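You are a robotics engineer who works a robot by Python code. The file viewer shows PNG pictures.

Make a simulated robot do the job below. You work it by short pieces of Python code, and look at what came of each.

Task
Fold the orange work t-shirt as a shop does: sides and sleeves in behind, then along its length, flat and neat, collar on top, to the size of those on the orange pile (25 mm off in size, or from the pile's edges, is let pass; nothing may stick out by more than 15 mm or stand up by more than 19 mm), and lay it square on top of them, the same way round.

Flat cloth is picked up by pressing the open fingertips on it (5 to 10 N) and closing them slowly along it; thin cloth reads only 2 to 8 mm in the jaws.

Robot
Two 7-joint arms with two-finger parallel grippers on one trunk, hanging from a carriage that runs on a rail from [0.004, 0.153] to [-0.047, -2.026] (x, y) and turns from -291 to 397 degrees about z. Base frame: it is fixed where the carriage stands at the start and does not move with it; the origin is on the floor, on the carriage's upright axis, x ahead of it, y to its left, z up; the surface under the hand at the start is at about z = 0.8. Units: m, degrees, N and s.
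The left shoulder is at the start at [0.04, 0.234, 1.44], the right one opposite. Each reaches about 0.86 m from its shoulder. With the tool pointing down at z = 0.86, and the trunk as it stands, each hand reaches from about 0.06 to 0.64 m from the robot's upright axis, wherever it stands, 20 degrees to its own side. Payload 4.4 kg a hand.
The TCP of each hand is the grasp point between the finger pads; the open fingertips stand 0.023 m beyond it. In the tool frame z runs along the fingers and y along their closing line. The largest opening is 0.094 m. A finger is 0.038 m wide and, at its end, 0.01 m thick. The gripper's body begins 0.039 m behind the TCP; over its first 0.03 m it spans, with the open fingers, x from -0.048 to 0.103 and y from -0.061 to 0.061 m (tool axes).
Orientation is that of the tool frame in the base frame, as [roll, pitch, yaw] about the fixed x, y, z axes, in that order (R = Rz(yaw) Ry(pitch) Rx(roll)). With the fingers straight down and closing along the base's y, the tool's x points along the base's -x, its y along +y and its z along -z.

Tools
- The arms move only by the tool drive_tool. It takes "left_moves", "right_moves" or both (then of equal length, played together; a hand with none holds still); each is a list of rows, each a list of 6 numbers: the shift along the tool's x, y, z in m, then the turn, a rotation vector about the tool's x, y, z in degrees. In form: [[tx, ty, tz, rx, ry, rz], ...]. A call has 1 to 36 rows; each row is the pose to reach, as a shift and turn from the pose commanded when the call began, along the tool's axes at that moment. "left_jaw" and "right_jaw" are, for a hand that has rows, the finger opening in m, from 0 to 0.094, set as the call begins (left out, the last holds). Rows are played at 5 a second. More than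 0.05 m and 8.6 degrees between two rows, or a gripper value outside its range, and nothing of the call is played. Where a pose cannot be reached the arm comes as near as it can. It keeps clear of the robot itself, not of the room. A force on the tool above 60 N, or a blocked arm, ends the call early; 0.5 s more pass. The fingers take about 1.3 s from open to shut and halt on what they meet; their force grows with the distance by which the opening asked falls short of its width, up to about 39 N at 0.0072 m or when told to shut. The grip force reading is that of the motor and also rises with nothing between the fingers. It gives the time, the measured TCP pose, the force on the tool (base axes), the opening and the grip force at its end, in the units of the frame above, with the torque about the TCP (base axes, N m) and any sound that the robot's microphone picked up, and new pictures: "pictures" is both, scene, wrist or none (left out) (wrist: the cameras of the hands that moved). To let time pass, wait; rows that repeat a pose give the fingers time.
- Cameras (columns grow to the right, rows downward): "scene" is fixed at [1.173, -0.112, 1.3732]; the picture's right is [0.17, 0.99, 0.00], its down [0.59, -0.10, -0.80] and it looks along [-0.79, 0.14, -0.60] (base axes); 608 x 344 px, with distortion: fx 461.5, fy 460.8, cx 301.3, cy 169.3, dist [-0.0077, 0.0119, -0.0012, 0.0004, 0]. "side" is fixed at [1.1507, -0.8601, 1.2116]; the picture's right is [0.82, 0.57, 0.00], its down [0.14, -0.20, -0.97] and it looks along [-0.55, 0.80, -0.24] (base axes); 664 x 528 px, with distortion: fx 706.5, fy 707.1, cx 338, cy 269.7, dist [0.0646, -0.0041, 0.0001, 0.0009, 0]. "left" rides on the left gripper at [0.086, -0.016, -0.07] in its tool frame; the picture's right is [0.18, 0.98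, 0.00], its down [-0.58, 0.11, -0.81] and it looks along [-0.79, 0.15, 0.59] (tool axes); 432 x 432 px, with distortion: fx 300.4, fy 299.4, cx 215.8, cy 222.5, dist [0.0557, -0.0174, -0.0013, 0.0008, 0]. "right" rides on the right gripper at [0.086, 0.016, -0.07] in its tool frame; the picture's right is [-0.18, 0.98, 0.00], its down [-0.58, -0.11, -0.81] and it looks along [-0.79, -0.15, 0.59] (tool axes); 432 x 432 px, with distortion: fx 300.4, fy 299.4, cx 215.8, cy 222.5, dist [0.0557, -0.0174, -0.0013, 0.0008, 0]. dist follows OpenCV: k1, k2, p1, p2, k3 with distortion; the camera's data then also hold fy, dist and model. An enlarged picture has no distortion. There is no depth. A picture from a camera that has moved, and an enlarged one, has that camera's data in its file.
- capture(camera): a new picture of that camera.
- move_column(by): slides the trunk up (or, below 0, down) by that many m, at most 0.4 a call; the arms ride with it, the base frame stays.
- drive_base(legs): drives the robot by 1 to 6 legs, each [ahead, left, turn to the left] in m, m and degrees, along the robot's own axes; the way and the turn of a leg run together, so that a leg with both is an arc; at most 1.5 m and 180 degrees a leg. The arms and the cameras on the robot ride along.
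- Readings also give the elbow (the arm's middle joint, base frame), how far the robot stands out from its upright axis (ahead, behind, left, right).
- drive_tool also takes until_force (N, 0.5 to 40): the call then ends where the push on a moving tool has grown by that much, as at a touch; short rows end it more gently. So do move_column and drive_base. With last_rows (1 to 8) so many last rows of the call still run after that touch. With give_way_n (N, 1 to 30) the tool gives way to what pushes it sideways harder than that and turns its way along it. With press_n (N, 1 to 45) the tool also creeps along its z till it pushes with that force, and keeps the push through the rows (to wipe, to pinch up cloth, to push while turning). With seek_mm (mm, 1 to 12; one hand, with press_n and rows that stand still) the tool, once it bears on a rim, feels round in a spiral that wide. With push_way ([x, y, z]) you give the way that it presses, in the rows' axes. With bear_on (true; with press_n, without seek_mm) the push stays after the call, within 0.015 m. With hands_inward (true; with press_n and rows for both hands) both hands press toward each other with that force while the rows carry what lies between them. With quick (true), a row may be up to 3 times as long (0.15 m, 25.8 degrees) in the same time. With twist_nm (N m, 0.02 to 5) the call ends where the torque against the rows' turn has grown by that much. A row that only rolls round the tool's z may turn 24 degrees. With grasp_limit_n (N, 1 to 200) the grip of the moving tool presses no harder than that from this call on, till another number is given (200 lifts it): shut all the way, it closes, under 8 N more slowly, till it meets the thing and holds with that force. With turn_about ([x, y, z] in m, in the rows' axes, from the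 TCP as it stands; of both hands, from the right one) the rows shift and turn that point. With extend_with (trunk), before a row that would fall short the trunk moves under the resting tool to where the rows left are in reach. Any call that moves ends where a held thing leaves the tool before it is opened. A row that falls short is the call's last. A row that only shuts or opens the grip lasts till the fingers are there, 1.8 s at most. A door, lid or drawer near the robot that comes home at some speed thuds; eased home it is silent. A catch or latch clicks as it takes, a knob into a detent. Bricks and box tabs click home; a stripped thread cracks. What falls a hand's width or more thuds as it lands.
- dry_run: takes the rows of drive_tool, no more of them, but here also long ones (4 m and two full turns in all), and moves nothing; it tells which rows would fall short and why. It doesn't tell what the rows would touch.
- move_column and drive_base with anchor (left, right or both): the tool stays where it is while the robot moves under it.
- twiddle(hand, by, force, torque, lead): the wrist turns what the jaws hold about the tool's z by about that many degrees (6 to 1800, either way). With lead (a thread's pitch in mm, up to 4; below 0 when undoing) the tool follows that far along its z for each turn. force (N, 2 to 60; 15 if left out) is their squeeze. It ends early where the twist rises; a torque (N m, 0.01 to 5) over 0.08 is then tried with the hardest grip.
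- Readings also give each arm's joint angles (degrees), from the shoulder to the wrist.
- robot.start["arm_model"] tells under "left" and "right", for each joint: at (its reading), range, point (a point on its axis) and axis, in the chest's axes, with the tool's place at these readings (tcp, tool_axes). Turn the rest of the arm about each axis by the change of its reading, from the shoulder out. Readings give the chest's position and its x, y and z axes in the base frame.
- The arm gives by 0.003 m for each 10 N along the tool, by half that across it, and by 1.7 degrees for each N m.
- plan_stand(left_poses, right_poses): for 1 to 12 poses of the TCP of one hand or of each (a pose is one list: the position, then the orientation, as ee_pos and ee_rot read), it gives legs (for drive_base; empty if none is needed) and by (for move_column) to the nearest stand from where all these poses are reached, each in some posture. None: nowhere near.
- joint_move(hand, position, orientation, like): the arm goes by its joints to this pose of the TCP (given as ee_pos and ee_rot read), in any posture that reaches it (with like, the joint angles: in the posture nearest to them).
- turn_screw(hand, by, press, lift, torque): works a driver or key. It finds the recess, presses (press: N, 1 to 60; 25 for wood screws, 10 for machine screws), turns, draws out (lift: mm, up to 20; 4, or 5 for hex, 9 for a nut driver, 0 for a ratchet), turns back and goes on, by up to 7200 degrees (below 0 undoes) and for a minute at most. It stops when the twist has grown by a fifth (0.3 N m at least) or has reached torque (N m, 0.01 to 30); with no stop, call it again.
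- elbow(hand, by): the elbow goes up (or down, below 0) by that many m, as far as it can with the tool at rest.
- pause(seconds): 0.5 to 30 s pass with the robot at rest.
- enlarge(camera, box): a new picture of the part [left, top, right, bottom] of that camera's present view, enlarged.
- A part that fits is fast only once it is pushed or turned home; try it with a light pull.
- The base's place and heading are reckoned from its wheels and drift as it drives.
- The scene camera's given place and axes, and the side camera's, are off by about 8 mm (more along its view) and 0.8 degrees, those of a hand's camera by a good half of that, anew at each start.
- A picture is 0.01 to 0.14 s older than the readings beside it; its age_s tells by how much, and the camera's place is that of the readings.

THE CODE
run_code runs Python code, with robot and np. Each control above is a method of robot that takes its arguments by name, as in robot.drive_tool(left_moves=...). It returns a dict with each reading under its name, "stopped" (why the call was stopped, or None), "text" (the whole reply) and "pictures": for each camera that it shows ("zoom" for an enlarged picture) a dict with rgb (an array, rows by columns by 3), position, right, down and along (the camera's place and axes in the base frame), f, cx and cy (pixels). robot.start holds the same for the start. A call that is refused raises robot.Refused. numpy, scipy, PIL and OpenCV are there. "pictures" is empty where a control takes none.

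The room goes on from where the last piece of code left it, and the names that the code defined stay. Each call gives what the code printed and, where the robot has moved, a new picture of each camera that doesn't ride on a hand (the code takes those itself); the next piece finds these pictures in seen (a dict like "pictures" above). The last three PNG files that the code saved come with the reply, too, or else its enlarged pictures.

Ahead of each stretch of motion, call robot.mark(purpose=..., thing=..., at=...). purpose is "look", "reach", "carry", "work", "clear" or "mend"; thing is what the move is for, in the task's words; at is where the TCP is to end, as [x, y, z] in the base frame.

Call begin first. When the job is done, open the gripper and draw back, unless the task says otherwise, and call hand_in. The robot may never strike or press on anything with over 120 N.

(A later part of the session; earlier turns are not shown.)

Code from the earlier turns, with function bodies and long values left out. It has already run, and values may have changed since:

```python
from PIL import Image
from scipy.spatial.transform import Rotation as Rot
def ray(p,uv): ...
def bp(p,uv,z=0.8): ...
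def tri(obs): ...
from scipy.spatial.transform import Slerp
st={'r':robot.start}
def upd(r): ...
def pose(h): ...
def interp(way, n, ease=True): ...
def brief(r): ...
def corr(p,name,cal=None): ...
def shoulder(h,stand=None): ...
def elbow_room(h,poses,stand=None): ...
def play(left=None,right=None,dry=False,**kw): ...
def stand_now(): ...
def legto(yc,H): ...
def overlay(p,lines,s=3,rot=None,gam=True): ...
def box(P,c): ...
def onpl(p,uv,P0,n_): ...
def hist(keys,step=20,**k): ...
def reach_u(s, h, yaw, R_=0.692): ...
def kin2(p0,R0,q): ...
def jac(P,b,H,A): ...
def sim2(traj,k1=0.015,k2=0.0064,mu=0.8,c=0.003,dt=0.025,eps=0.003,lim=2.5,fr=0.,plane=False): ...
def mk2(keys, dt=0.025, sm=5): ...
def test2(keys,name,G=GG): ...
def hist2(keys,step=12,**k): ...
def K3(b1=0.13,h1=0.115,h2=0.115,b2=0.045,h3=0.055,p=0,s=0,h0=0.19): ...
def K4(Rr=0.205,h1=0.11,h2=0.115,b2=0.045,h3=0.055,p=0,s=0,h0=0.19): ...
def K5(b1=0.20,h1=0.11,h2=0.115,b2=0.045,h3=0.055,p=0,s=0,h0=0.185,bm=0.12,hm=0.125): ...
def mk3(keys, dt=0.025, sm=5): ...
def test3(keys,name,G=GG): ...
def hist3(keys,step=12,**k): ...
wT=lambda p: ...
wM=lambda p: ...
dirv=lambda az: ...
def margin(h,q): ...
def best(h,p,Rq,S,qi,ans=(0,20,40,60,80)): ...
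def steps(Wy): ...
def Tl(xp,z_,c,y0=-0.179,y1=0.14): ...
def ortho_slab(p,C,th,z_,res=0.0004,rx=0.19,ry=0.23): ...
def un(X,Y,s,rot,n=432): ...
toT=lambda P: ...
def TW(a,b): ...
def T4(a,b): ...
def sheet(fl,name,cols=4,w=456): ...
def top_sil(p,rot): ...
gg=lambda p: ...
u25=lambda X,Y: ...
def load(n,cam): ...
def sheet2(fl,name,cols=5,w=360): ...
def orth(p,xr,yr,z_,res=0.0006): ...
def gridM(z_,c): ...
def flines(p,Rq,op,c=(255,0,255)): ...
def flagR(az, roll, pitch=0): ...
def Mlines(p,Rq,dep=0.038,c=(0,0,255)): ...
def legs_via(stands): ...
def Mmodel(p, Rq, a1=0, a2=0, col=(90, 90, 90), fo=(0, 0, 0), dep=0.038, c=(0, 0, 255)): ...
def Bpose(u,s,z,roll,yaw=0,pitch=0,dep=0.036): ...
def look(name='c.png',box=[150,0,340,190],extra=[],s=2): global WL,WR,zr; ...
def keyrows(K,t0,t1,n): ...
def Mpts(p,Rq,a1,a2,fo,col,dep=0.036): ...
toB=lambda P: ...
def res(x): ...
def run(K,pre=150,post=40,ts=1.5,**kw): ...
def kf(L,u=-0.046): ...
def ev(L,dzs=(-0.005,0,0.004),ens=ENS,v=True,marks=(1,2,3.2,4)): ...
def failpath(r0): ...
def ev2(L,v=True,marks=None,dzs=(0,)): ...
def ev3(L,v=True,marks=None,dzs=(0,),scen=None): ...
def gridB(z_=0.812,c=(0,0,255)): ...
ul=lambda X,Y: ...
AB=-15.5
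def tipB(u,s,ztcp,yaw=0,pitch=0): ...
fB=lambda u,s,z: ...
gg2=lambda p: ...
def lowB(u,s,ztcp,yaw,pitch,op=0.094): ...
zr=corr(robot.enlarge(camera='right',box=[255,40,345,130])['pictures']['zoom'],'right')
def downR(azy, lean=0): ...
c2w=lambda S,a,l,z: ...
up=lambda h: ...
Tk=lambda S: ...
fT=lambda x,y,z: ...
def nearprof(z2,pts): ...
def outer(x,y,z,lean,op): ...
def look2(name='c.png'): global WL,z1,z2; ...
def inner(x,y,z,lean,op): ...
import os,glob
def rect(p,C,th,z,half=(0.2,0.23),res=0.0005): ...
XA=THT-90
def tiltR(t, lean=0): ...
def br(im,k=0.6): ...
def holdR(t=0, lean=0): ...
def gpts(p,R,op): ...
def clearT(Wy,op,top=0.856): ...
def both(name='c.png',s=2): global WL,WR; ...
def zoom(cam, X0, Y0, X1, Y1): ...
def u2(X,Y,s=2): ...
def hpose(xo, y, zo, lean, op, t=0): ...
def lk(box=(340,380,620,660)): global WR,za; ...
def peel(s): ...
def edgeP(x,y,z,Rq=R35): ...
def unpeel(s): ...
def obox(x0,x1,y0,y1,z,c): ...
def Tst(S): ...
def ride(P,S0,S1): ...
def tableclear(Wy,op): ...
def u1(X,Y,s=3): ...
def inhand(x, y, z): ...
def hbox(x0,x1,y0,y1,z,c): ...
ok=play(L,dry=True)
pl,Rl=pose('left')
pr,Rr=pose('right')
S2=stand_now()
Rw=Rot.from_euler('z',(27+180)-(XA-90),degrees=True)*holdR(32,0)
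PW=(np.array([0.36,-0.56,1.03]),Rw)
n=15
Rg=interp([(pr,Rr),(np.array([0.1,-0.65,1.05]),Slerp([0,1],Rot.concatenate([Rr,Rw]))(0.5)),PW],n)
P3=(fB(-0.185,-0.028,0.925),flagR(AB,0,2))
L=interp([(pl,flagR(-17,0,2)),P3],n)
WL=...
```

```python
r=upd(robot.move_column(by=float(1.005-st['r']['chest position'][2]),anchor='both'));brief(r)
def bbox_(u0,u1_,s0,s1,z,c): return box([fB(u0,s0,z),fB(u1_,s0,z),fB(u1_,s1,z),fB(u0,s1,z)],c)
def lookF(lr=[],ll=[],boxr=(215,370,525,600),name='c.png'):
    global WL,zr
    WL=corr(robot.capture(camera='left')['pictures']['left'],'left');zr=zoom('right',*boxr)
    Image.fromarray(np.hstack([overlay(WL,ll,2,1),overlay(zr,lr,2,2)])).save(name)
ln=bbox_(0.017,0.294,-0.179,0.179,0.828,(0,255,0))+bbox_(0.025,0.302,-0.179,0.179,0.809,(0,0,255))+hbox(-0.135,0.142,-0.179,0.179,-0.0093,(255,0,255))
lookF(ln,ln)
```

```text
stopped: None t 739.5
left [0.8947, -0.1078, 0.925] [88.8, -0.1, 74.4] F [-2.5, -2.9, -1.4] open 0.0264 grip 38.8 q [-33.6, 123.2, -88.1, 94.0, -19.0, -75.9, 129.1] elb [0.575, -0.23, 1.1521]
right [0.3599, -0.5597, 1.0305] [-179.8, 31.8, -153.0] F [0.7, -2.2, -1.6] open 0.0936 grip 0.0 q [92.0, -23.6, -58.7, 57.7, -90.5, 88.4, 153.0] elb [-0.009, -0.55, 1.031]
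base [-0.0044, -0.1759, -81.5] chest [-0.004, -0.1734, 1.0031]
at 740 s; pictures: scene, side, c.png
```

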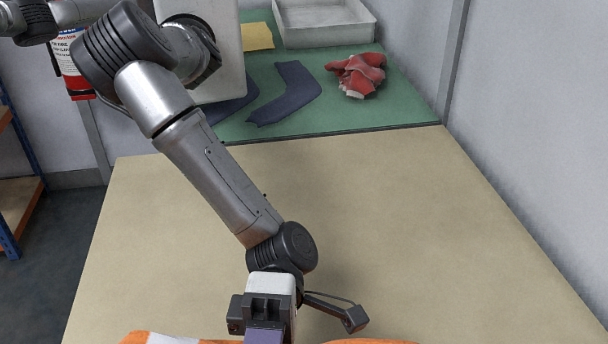

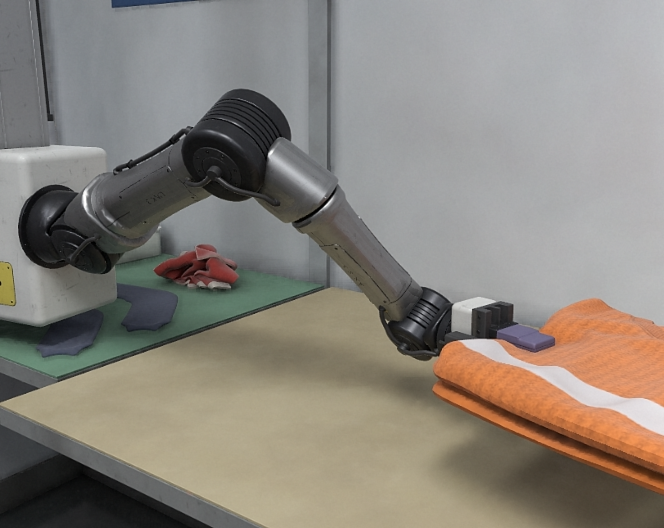

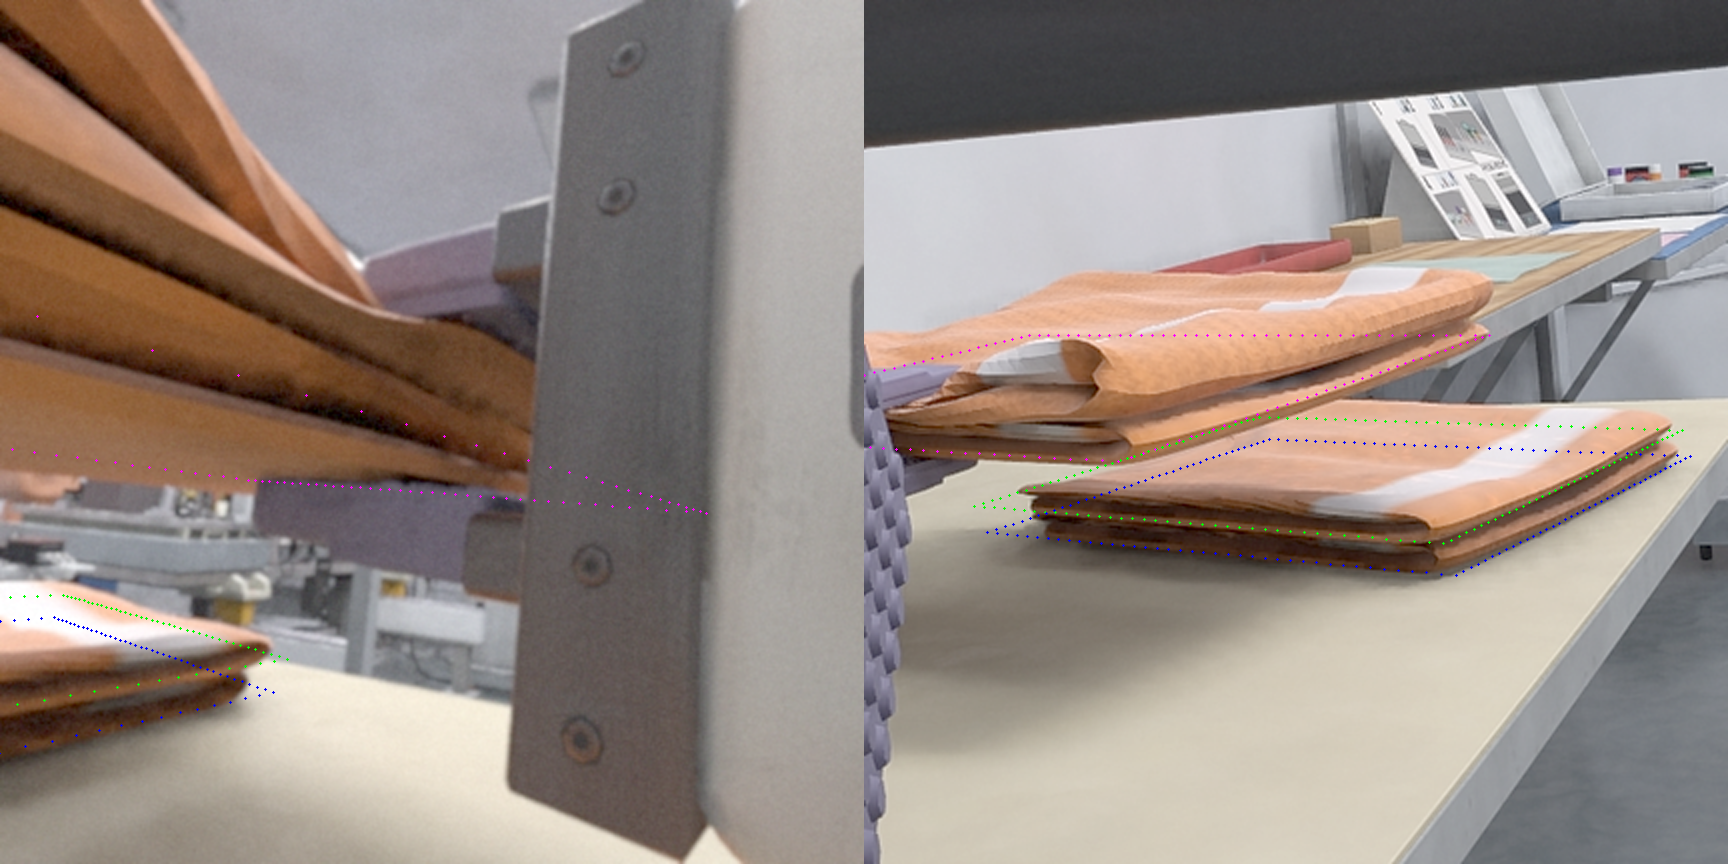

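```python
pl,Rl=pose('left')
P4=(fB(-0.022,-0.021,0.886),flagR(AB,0,2))
L=interp([(pl,flagR(AB,0,2)),(fB(-0.07,-0.022,0.91),flagR(AB,0,2)),P4],11)
S2=stand_now();print(steps([(pl,Rl)]+L),elbow_room('left',L[-3:],S2))
if play(L,dry=True):
    r=play(L)
    ln=bbox_(0.007,0.284,-0.174,0.184,0.828,(0,255,0))+hbox(-0.135,0.142,-0.179,0.179,-0.0093,(255,0,255))
    lookF([],[],boxr=(255,400,525,580))
```

```text
(np.float64(0.0199), np.float64(0.81)) reach max 0.680, elbow y max -0.015, z min 0.823
every row is in reach
stopped: None t 744.5
left [1.0546, -0.1439, 0.8878] [88.0, 0.3, 74.5] F [-3.2, -1.5, -2.1] open 0.0264 grip 39.0 q [-35.4, 99.4, -66.2, 39.2, -29.5, -41.8, 126.4] elb [0.608, -0.153, 1.023]
right [0.3594, -0.5595, 1.0298] [-179.8, 31.8, -153.0] F [0.2, -2.3, -1.5] open 0.0936 grip 0.0 q [91.8, -23.5, -58.7, 57.9, -90.6, 88.3, 153.0] elb [-0.009, -0.55, 1.03]
base [-0.0044, -0.1759, -81.5] chest [-0.0042, -0.1732, 1.0031]
at 745 s; pictures: scene, side, c.png
```

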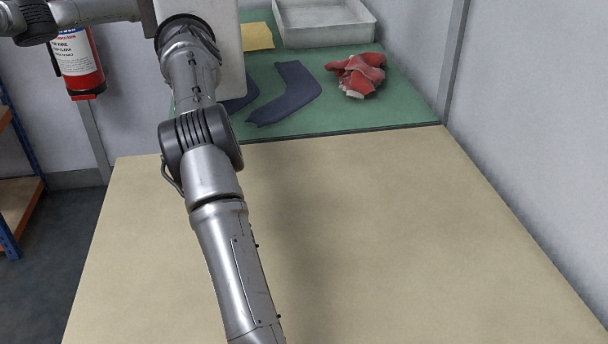

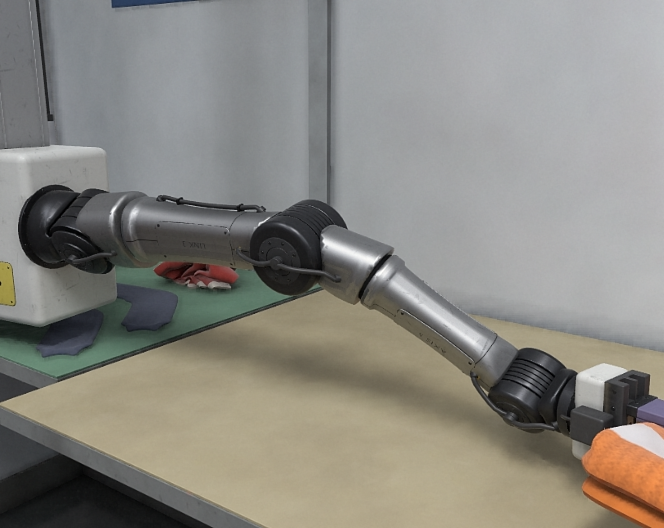

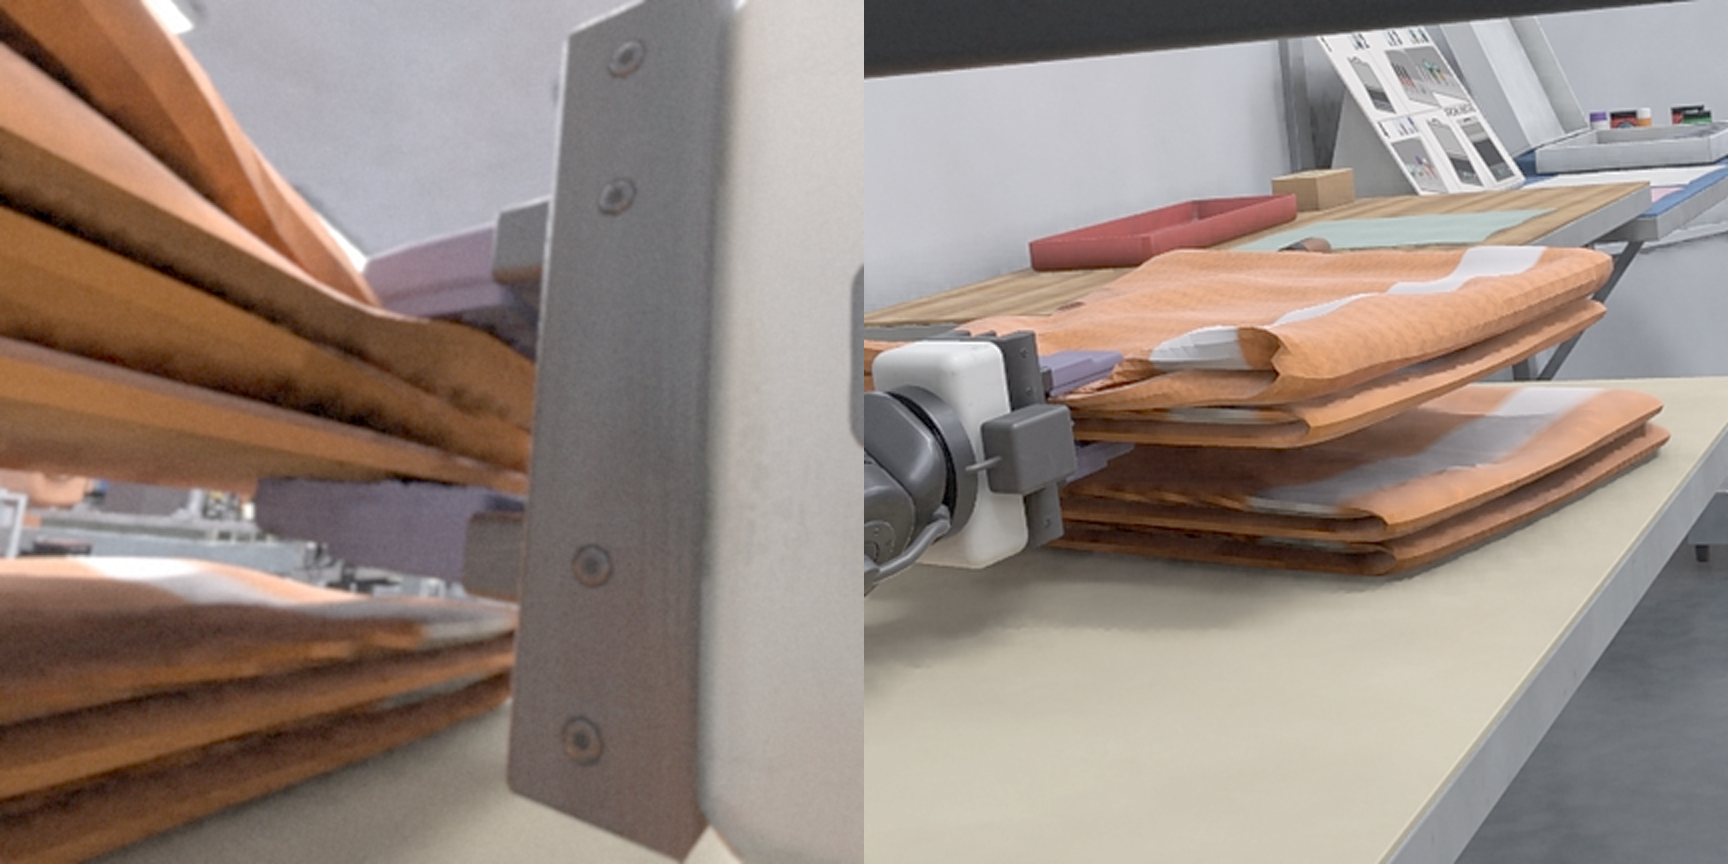

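```python
pl,Rl=pose('left');print('tcp',toB(pl))
def bear(p,uv):
    c,v=ray(p,np.array(uv,float)[None]);v=v[0];return np.degrees(np.arctan2(v[1],v[0])),np.degrees(np.arcsin(v[2])),c
obs={'Tn':(1308,432),'Tf':(1606,311),'Mn':(1390,527),'Mf':(1663,407),'Bn':(1397,560),'Bf':(1670,437)}
bb={k:bear(zr,u2(a[0]-864,a[1])) for k,a in obs.items()};cR_=bb['Tn'][2]
def bq(P): d=P-cR_;return np.degrees(np.arctan2(d[1],d[0])),np.degrees(np.arctan2(d[2],np.hypot(*d[:2])))
Tn=inhand(-0.135,-0.179,-0.008);Tf=inhand(0.142,-0.179,-0.008);print('T model',toB(Tn),toB(Tf))
en=np.array(bb['Tn'][:2])-bq(Tn);ef=np.array(bb['Tf'][:2])-bq(Tf);print(en,ef)
from scipy.optimize import brentq
for nm,zz in(('M',0.8294),('B',0.8107)):
    for u in(0.0,0.007,0.014,0.021):
        sn=brentq(lambda s:bq(fB(u,s,zz))[0]+en[0]-bb[nm+'n'][0],-0.3,0);sf=brentq(lambda s:bq(fB(u+0.277,s,zz))[0]+ef[0]-bb[nm+'f'][0],-0.3,0)
        print(nm,u,round(sn,4),round(sf,4),'elev err',round(bb[nm+'n'][1]-bq(fB(u,sn,zz))[1],3),round(bb[nm+'f'][1]-bq(fB(u+0.277,sf,zz))[1],3))
lf=sorted(glob.glob('pics/*_left.png'),key=lambda f:int(os.path.basename(f).split('_')[0]))[-3:];print(lf)
Wp=corr(load(os.path.basename(lf[-2]).split('_')[0],'left'),'left');print(toB(Wp['position']),toB(WL['position']))
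def crop(p,X0,Y0,X1,Y1,s=6): 
    im=overlay(p,[],s,1);return br(im[int(Y0*s/2):int(Y1*s/2),int(X0*s/2):int(X1*s/2)],0.7)
a=crop(Wp,0,550,310,800);b=crop(WL,0,530,540,864,s=4)
Image.fromarray(a).save('a.png');Image.fromarray(b).save('b.png')
```

```text
tcp [-0.022 -0.02   0.069]
T model [-0.037 -0.171  0.067] [ 0.24  -0.171  0.076]
[-0.15927354  0.27898614] [0.07210293 0.01426898]
M 0.0 -0.1824 -0.1818 elev err 0.647 0.288
M 0.007 -0.1774 -0.1782 elev err 0.502 0.206
M 0.014 -0.1723 -0.1746 elev err 0.36 0.125
M 0.021 -0.1672 -0.171 elev err 0.221 0.045
B 0.0 -0.1845 -0.1846 elev err 0.902 0.378
B 0.007 -0.1795 -0.181 elev err 0.747 0.29
B 0.014 -0.1744 -0.1774 elev err 0.594 0.202
B 0.021 -0.1694 -0.1738 elev err 0.444 0.116
['pics/1169_left.png', 'pics/1173_left.png', 'pics/1178_left.png']
[-0.256  0.059  0.088] [-0.092  0.067  0.05 ]
at 745 s; pictures: a.png, b.png
```

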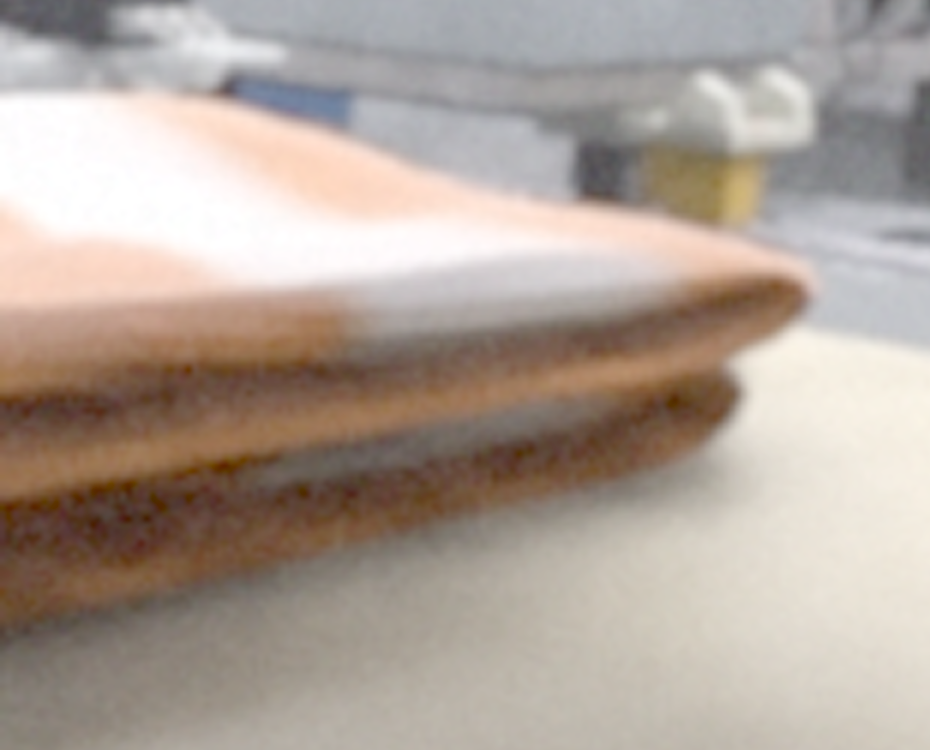

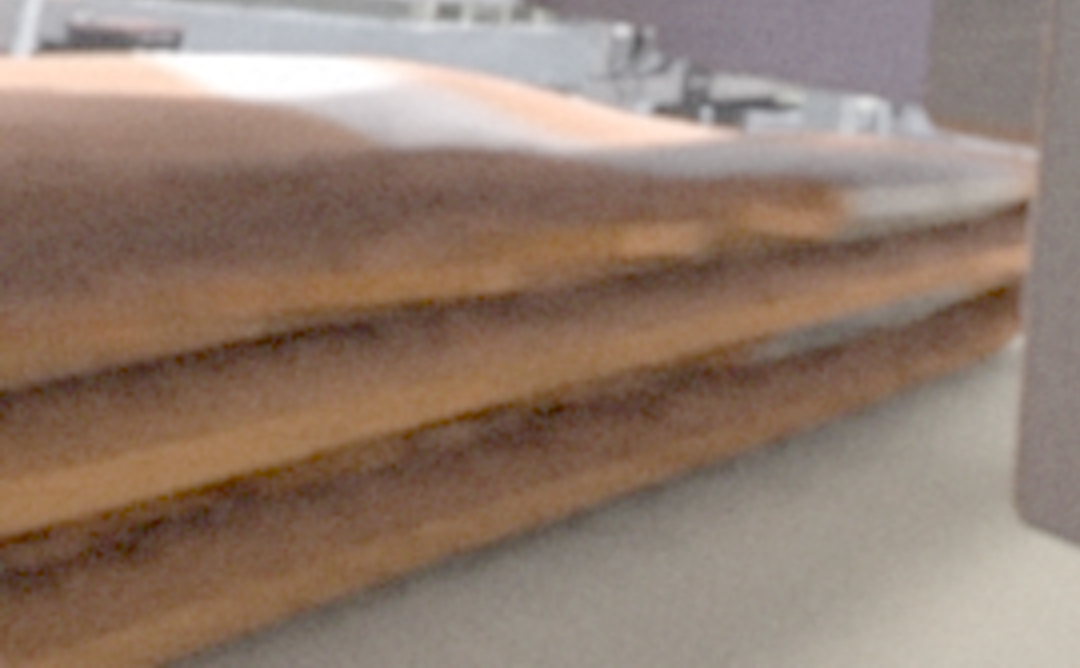

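```python
ua=lambda X,Y:u1(X,Y+1650,6);ub=lambda X,Y:u1(X,Y+1060,4)
Xq,er=tri([(Wp,ua(350,325)),(WL,ub(840,215))]);print('M stripe',toB(Xq),er)
def plane(p,a,b):
    c,v=ray(p,np.array([a,b]));n_=np.cross(v[0],v[1]);return c,n_/np.linalg.norm(n_)
def line2(pA,A,pB,B):
    c,n_=plane(pA,*A);return [toB(onpl(pB,b,c,n_)[0]) for b in B]
print('M lower',line2(Wp,(ua(0,503),ua(700,362)),WL,(ub(0,540),ub(700,355),ub(1020,275))))
print('M upper',line2(Wp,(ua(0,398),ua(690,305)),WL,(ub(0,392),ub(700,255),ub(1020,205))))
print('B lower',line2(Wp,(ua(0,628),ua(680,462)),WL,(ub(160,667),ub(600,507),ub(1010,343))))
for nm,a,z in(('M corner',(808,295),0.829),('B corner',(742,392),0.810)): print(nm,toB(bp(Wp,ua(*a)[None],z)[0]),tri([(Wp,ua(*a)),(zr,u2(obs[nm[0]+'n'][0]-864,obs[nm[0]+'n'][1]))]))
print([toB(tri([(Wp,ua(*a)),(zr,u2(obs[k][0]-864,obs[k][1]))])[0]) for k,a in(('Mn',(808,295)),('Bn',(742,392)))])
```

```text
M stripe [ 0.029 -0.091  0.018] [array([-0.6, -0.1]), array([ 0.9, -0.1])]
M lower [array([ 0.049,  0.01 , -0.006]), array([ 0.026, -0.06 ,  0.003]), array([ 0.007, -0.111,  0.01 ])]
M upper [array([-0.019,  0.039,  0.028]), array([ 0.026, -0.057,  0.016]), array([ 0.033, -0.155,  0.013])]
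B lower [array([ 0.045, -0.005, -0.02 ]), array([ 0.035, -0.053, -0.016]), array([ 0.039, -0.165, -0.015])]
M corner [ 0.04  -0.185  0.01 ] (array([ 1.05681777, -0.29925362,  0.83346432]), [array([-0.4,  0. ]), array([-0. ,  0.4])])
B corner [ 0.05  -0.18  -0.009] (array([ 1.06680274, -0.29746551,  0.81550619]), [array([-0.5,  0. ]), array([-0. ,  0.6])])
[array([ 0.022, -0.17 ,  0.015]), array([ 0.031, -0.165, -0.003])]
at 745 s; pictures: none, as the robot has not moved
```

```python
AZ=AB-0.7
pl,Rl=pose('left')
P5=(fB(-0.012,-0.0185,0.8635),flagR(AZ,0,-1.3))
L=interp([(pl,flagR(AB,0,2)),(fB(-0.012,-0.0185,0.877),flagR(AZ,0,1)),P5],7)
if play(L,dry=True):
    r=play(L)
    lookF([],[],boxr=(255,400,525,580))
```

```text
every row is in reach
stopped: None t 748.8
left [1.0649, -0.1449, 0.8634] [91.2, -0.1, 74.0] F [-1.9, -2.0, -3.3] open 0.0264 grip 38.9 q [-33.4, 92.5, -55.0, 28.8, -45.2, -33.3, 127.8] elb [0.607, -0.134, 0.986]
right [0.3595, -0.5597, 1.0298] [-179.8, 31.8, -153.0] F [0.5, -2.1, -1.7] open 0.0936 grip 0.1 q [91.8, -23.5, -58.7, 57.9, -90.6, 88.3, 153.1] elb [-0.009, -0.55, 1.03]
base [-0.0044, -0.1759, -81.5] chest [-0.004, -0.1734, 1.0031]
at 749 s; pictures: scene, side, c.png
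```

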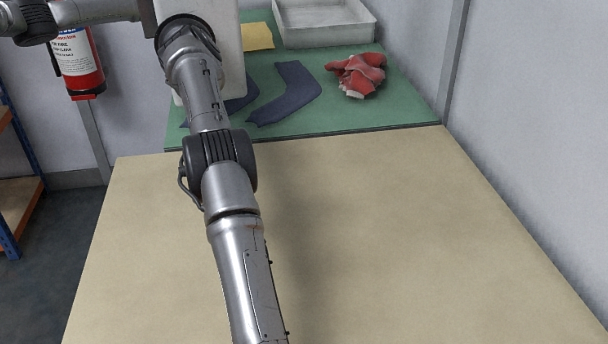

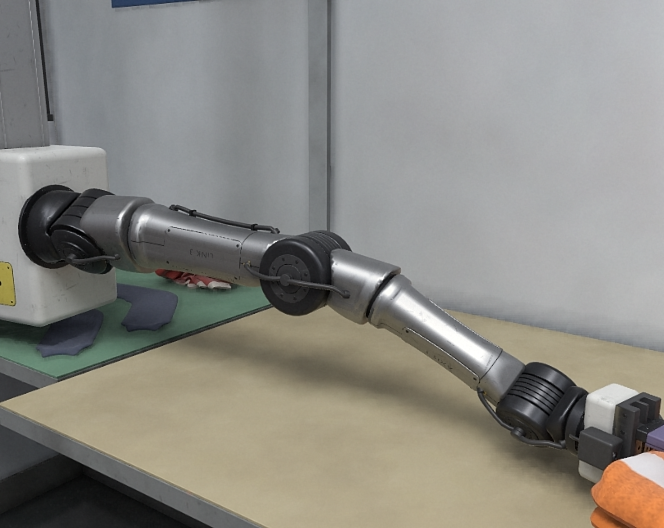

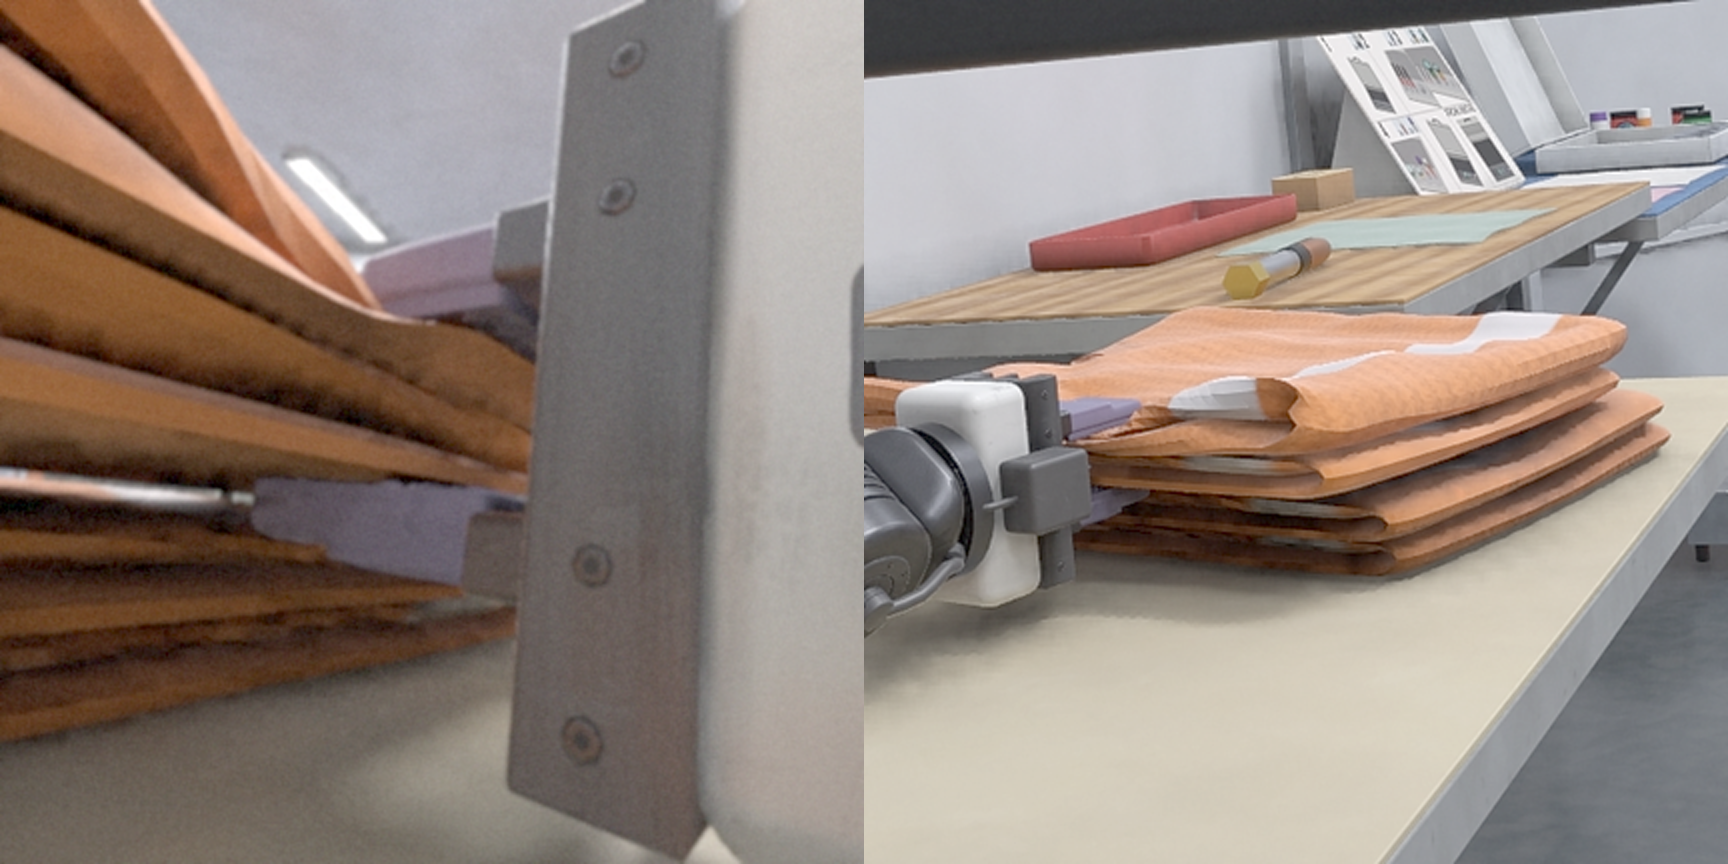

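```python
pl,Rl=pose('left');print(toB(pl),toB(pl+Rl.apply([0,0,0.023])))
Sh=shoulder('left');print(Sh)
for yaw,s,pt in((0,-0.02,-2),(6,-0.02,-2),(10,-0.02,-2),(10,-0.035,-2),(14,-0.035,-2),(10,-0.035,-6),(10,-0.05,-2)):
    best=None
    for u in np.arange(0.020,0.046,0.002):
        w=tipB(u,s,0.866,yaw,pt);d=np.linalg.norm(w[0]-0.162*w[1].apply([0,0,1])-Sh)
        if d<=0.7005: best=u
    print(yaw,s,pt,best)
for u in(0.032,0.036):
    w=tipB(u,-0.035,0.866,10,-2);print(u,np.linalg.norm(w[0]-0.162*w[1].apply([0,0,1])-Sh));play(interp([(pl,Rl),w],5),dry=True)
```

```text
[-0.012 -0.019  0.045] [ 0.011 -0.019  0.044]
[ 0.2337267  -0.17882007  1.0031    ]
0 -0.02 -2 0.02
6 -0.02 -2 0.025999999999999995
10 -0.02 -2 0.029999999999999992
10 -0.035 -2 0.03399999999999999
14 -0.035 -2 0.03599999999999999
10 -0.035 -6 0.03599999999999999
10 -0.05 -2 0.037999999999999985
0.032 0.697494010209565
every row is in reach
0.036 0.7012421555737545
every row is in reach
at 751 s; pictures: scene, side
```

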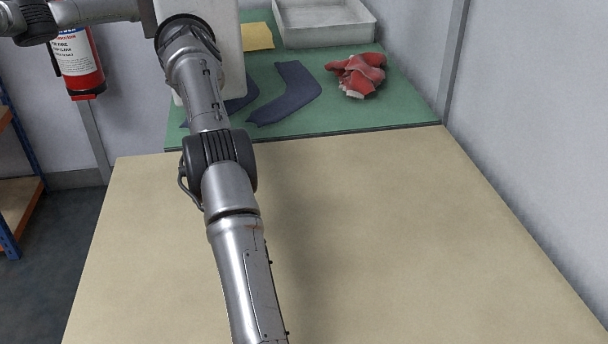

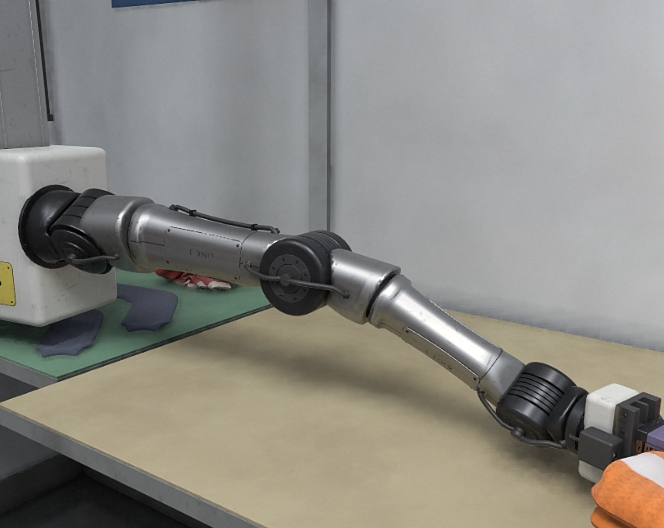

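```python
P6=(fB(-0.012,-0.0185,0.8615),flagR(AZ,0,-2.2))
if play([P6,P6],dry=True):
    r=play([P6])
    r=play([P6],left_jaw=0.074)
    lookF([],[],boxr=(255,400,525,580))
```

```text
every row is in reach
stopped: None t 754.0
left [1.0651, -0.1442, 0.8623] [91.8, 0.0, 73.7] F [-3.4, -1.2, -1.4] open 0.0264 grip 39.0 q [-33.6, 92.4, -55.1, 28.5, -46.6, -32.9, 129.4] elb [0.607, -0.133, 0.9849]
right [0.3597, -0.5597, 1.0299] [-179.8, 31.8, -153.0] F [0.5, -2.2, -1.7] open 0.0936 grip 0.1 q [91.8, -23.5, -58.7, 57.9, -90.6, 88.3, 153.0] elb [-0.009, -0.55, 1.03]
base [-0.0044, -0.1759, -81.5] chest [-0.0038, -0.1734, 1.0031]
stopped: None t 754.9
left [1.065, -0.1453, 0.862] [91.8, 0.1, 73.9] F [-3.1, -0.4, 0.5] open 0.0736 grip 0.2 q [-33.6, 92.6, -55.2, 29.0, -45.7, -33.0, 128.7] elb [0.607, -0.134, 0.986]
right [0.3599, -0.5597, 1.0299] [-179.8, 31.8, -153.0] F [0.5, -2.1, -1.7] open 0.0936 grip 0.1 q [91.8, -23.5, -58.7, 58.0, -90.6, 88.3, 153.1] elb [-0.009, -0.55, 1.03]
base [-0.0044, -0.1759, -81.5] chest [-0.0037, -0.1734, 1.0031]
at 755 s; pictures: scene, side, c.png
```

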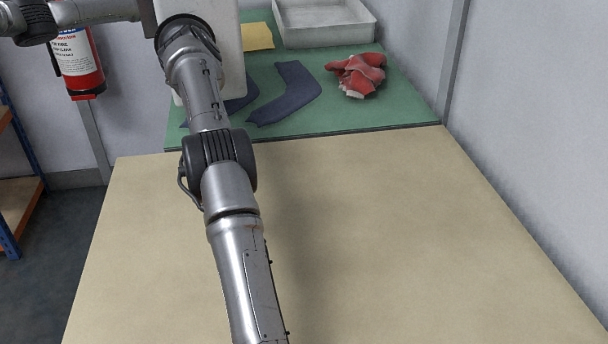

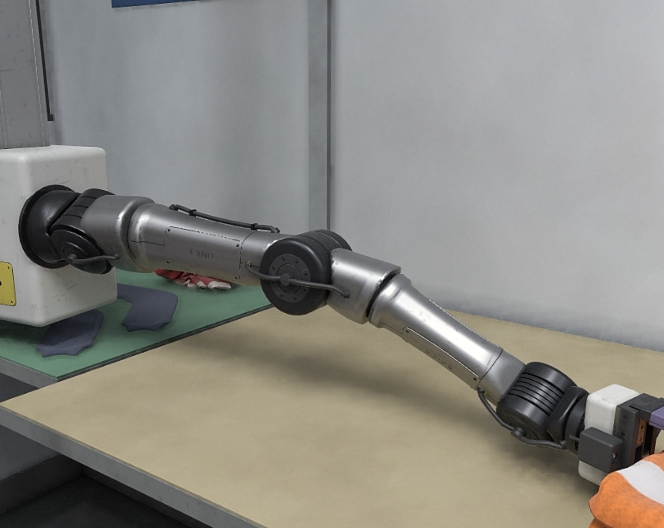

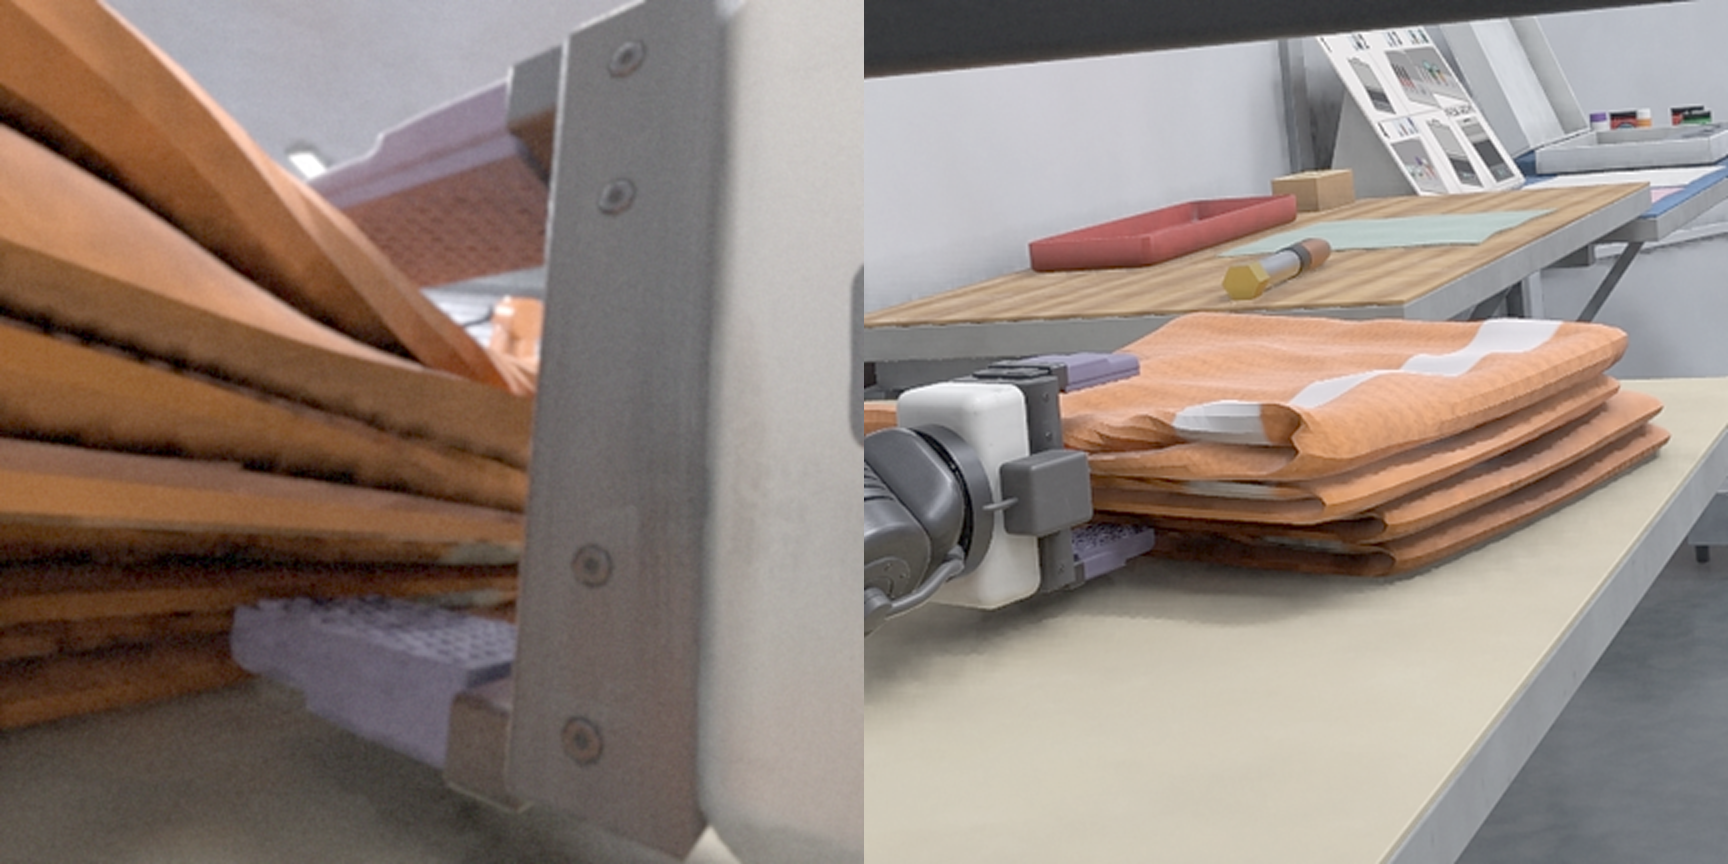

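```python
pl,Rl=pose('left')
P7=tipB(-0.0145,-0.035,0.8635,10,-2.2)
L=interp([(pl,Rl),tipB(-0.008,-0.024,0.8625,2,-2.2),P7],5)
if play(L,dry=True):
    robot.mark(purpose='reach',thing='near edge of the top pile shirt, for a shallow hold',at=[float(x) for x in P7[0]])
    r=play(L)
    r=play([P7],left_jaw=0.0)
    lookF([],[],boxr=(255,400,525,580))
```

```text
every row is in reach
stopped: None t 756.4
left [1.0337, -0.1569, 0.8635] [92.2, -0.2, 84.5] F [-3.6, -2.2, -1.8] open 0.0736 grip 0.3 q [-41.7, 106.3, -61.2, 53.4, -9.6, -40.6, 110.8] elb [0.607, -0.189, 1.054]
right [0.3599, -0.5596, 1.0299] [-179.8, 31.8, -153.0] F [0.9, -1.1, -1.0] open 0.0936 grip 0.0 q [91.6, -23.5, -58.8, 58.1, -90.6, 88.2, 153.1] elb [-0.009, -0.551, 1.031]
base [-0.0044, -0.1759, -81.5] chest [-0.0037, -0.1732, 1.0048]
stopped: None t 757.4
left [1.0352, -0.1577, 0.8646] [92.3, -0.2, 84.5] F [-3.4, -1.8, -0.7] open 0.0252 grip 39.1 q [-41.6, 106.3, -61.1, 53.0, -9.6, -40.0, 110.6] elb [0.607, -0.188, 1.054]
right [0.36, -0.5597, 1.03] [-179.8, 31.8, -153.0] F [1.0, -1.1, -1.0] open 0.0936 grip 0.1 q [91.6, -23.5, -58.8, 58.1, -90.6, 88.2, 153.1] elb [-0.009, -0.551, 1.031]
base [-0.0044, -0.1759, -81.5] chest [-0.0036, -0.1734, 1.0048]
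at 758 s; pictures: scene, side, c.png
```

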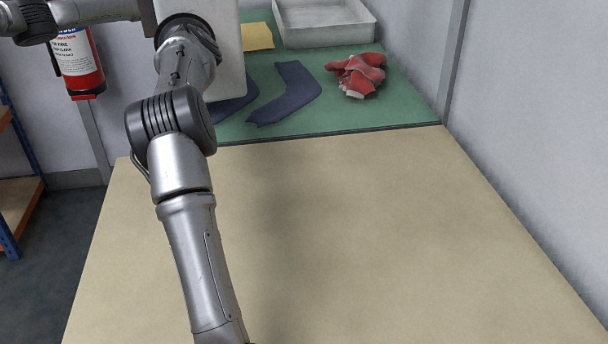

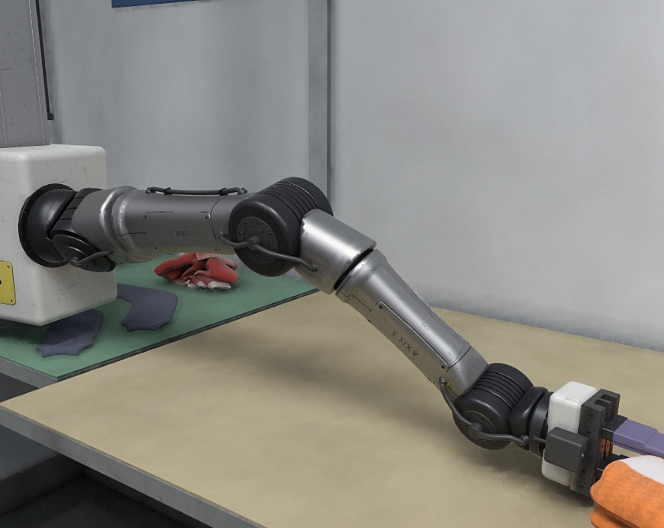

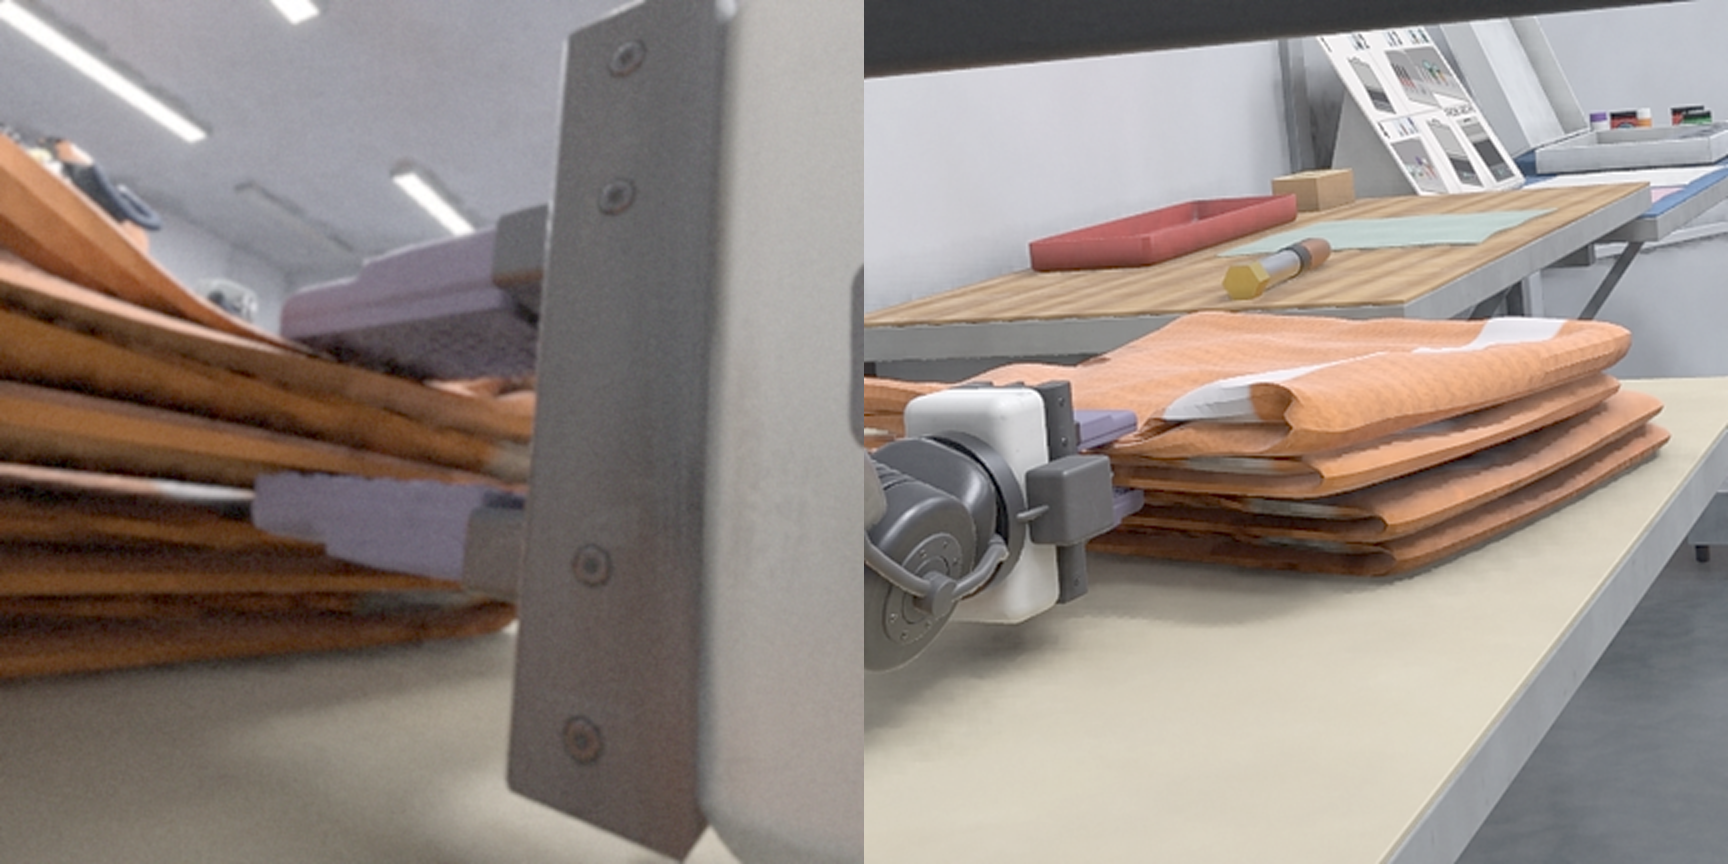

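```python
pl,Rl=pose('left');t0=toB(pl+Rl.apply([0,0,0.023]));print(t0)
L=[tipB(-0.0135+d,-0.035,z,10,pt) for d,z,pt in((0.001,0.866,-1.5),(0.004,0.868,-0.5),(0.009,0.869,0),(0.015,0.869,0),(0.021,0.869,0),(0.026,0.869,0))]
if play(L,dry=True):
    robot.mark(purpose='carry',thing='folded orange t-shirt on the top pile shirt, flush onto the pile',at=[float(x) for x in tipB(0.036,-0.035,0.866,10,-2)[0]])
    r=play(L)
    lookF([],[],boxr=(255,400,525,580))
```

```text
[-0.014 -0.035  0.045]
every row is in reach
stopped: None t 761.4
left [1.0609, -0.1651, 0.8681] [90.2, -0.2, 84.2] F [-3.2, -1.2, -1.6] open 0.0248 grip 39.3 q [-43.1, 99.2, -48.1, 39.3, -14.6, -33.5, 103.6] elb [0.609, -0.164, 1.018]
right [0.3596, -0.5595, 1.0298] [-179.8, 31.8, -153.0] F [0.9, -1.4, -1.0] open 0.0936 grip 0.1 q [91.6, -23.5, -58.8, 58.1, -90.6, 88.2, 153.1] elb [-0.009, -0.551, 1.031]
base [-0.0044, -0.1759, -81.5] chest [-0.004, -0.1732, 1.0049]
at 762 s; pictures: scene, side, c.png
```

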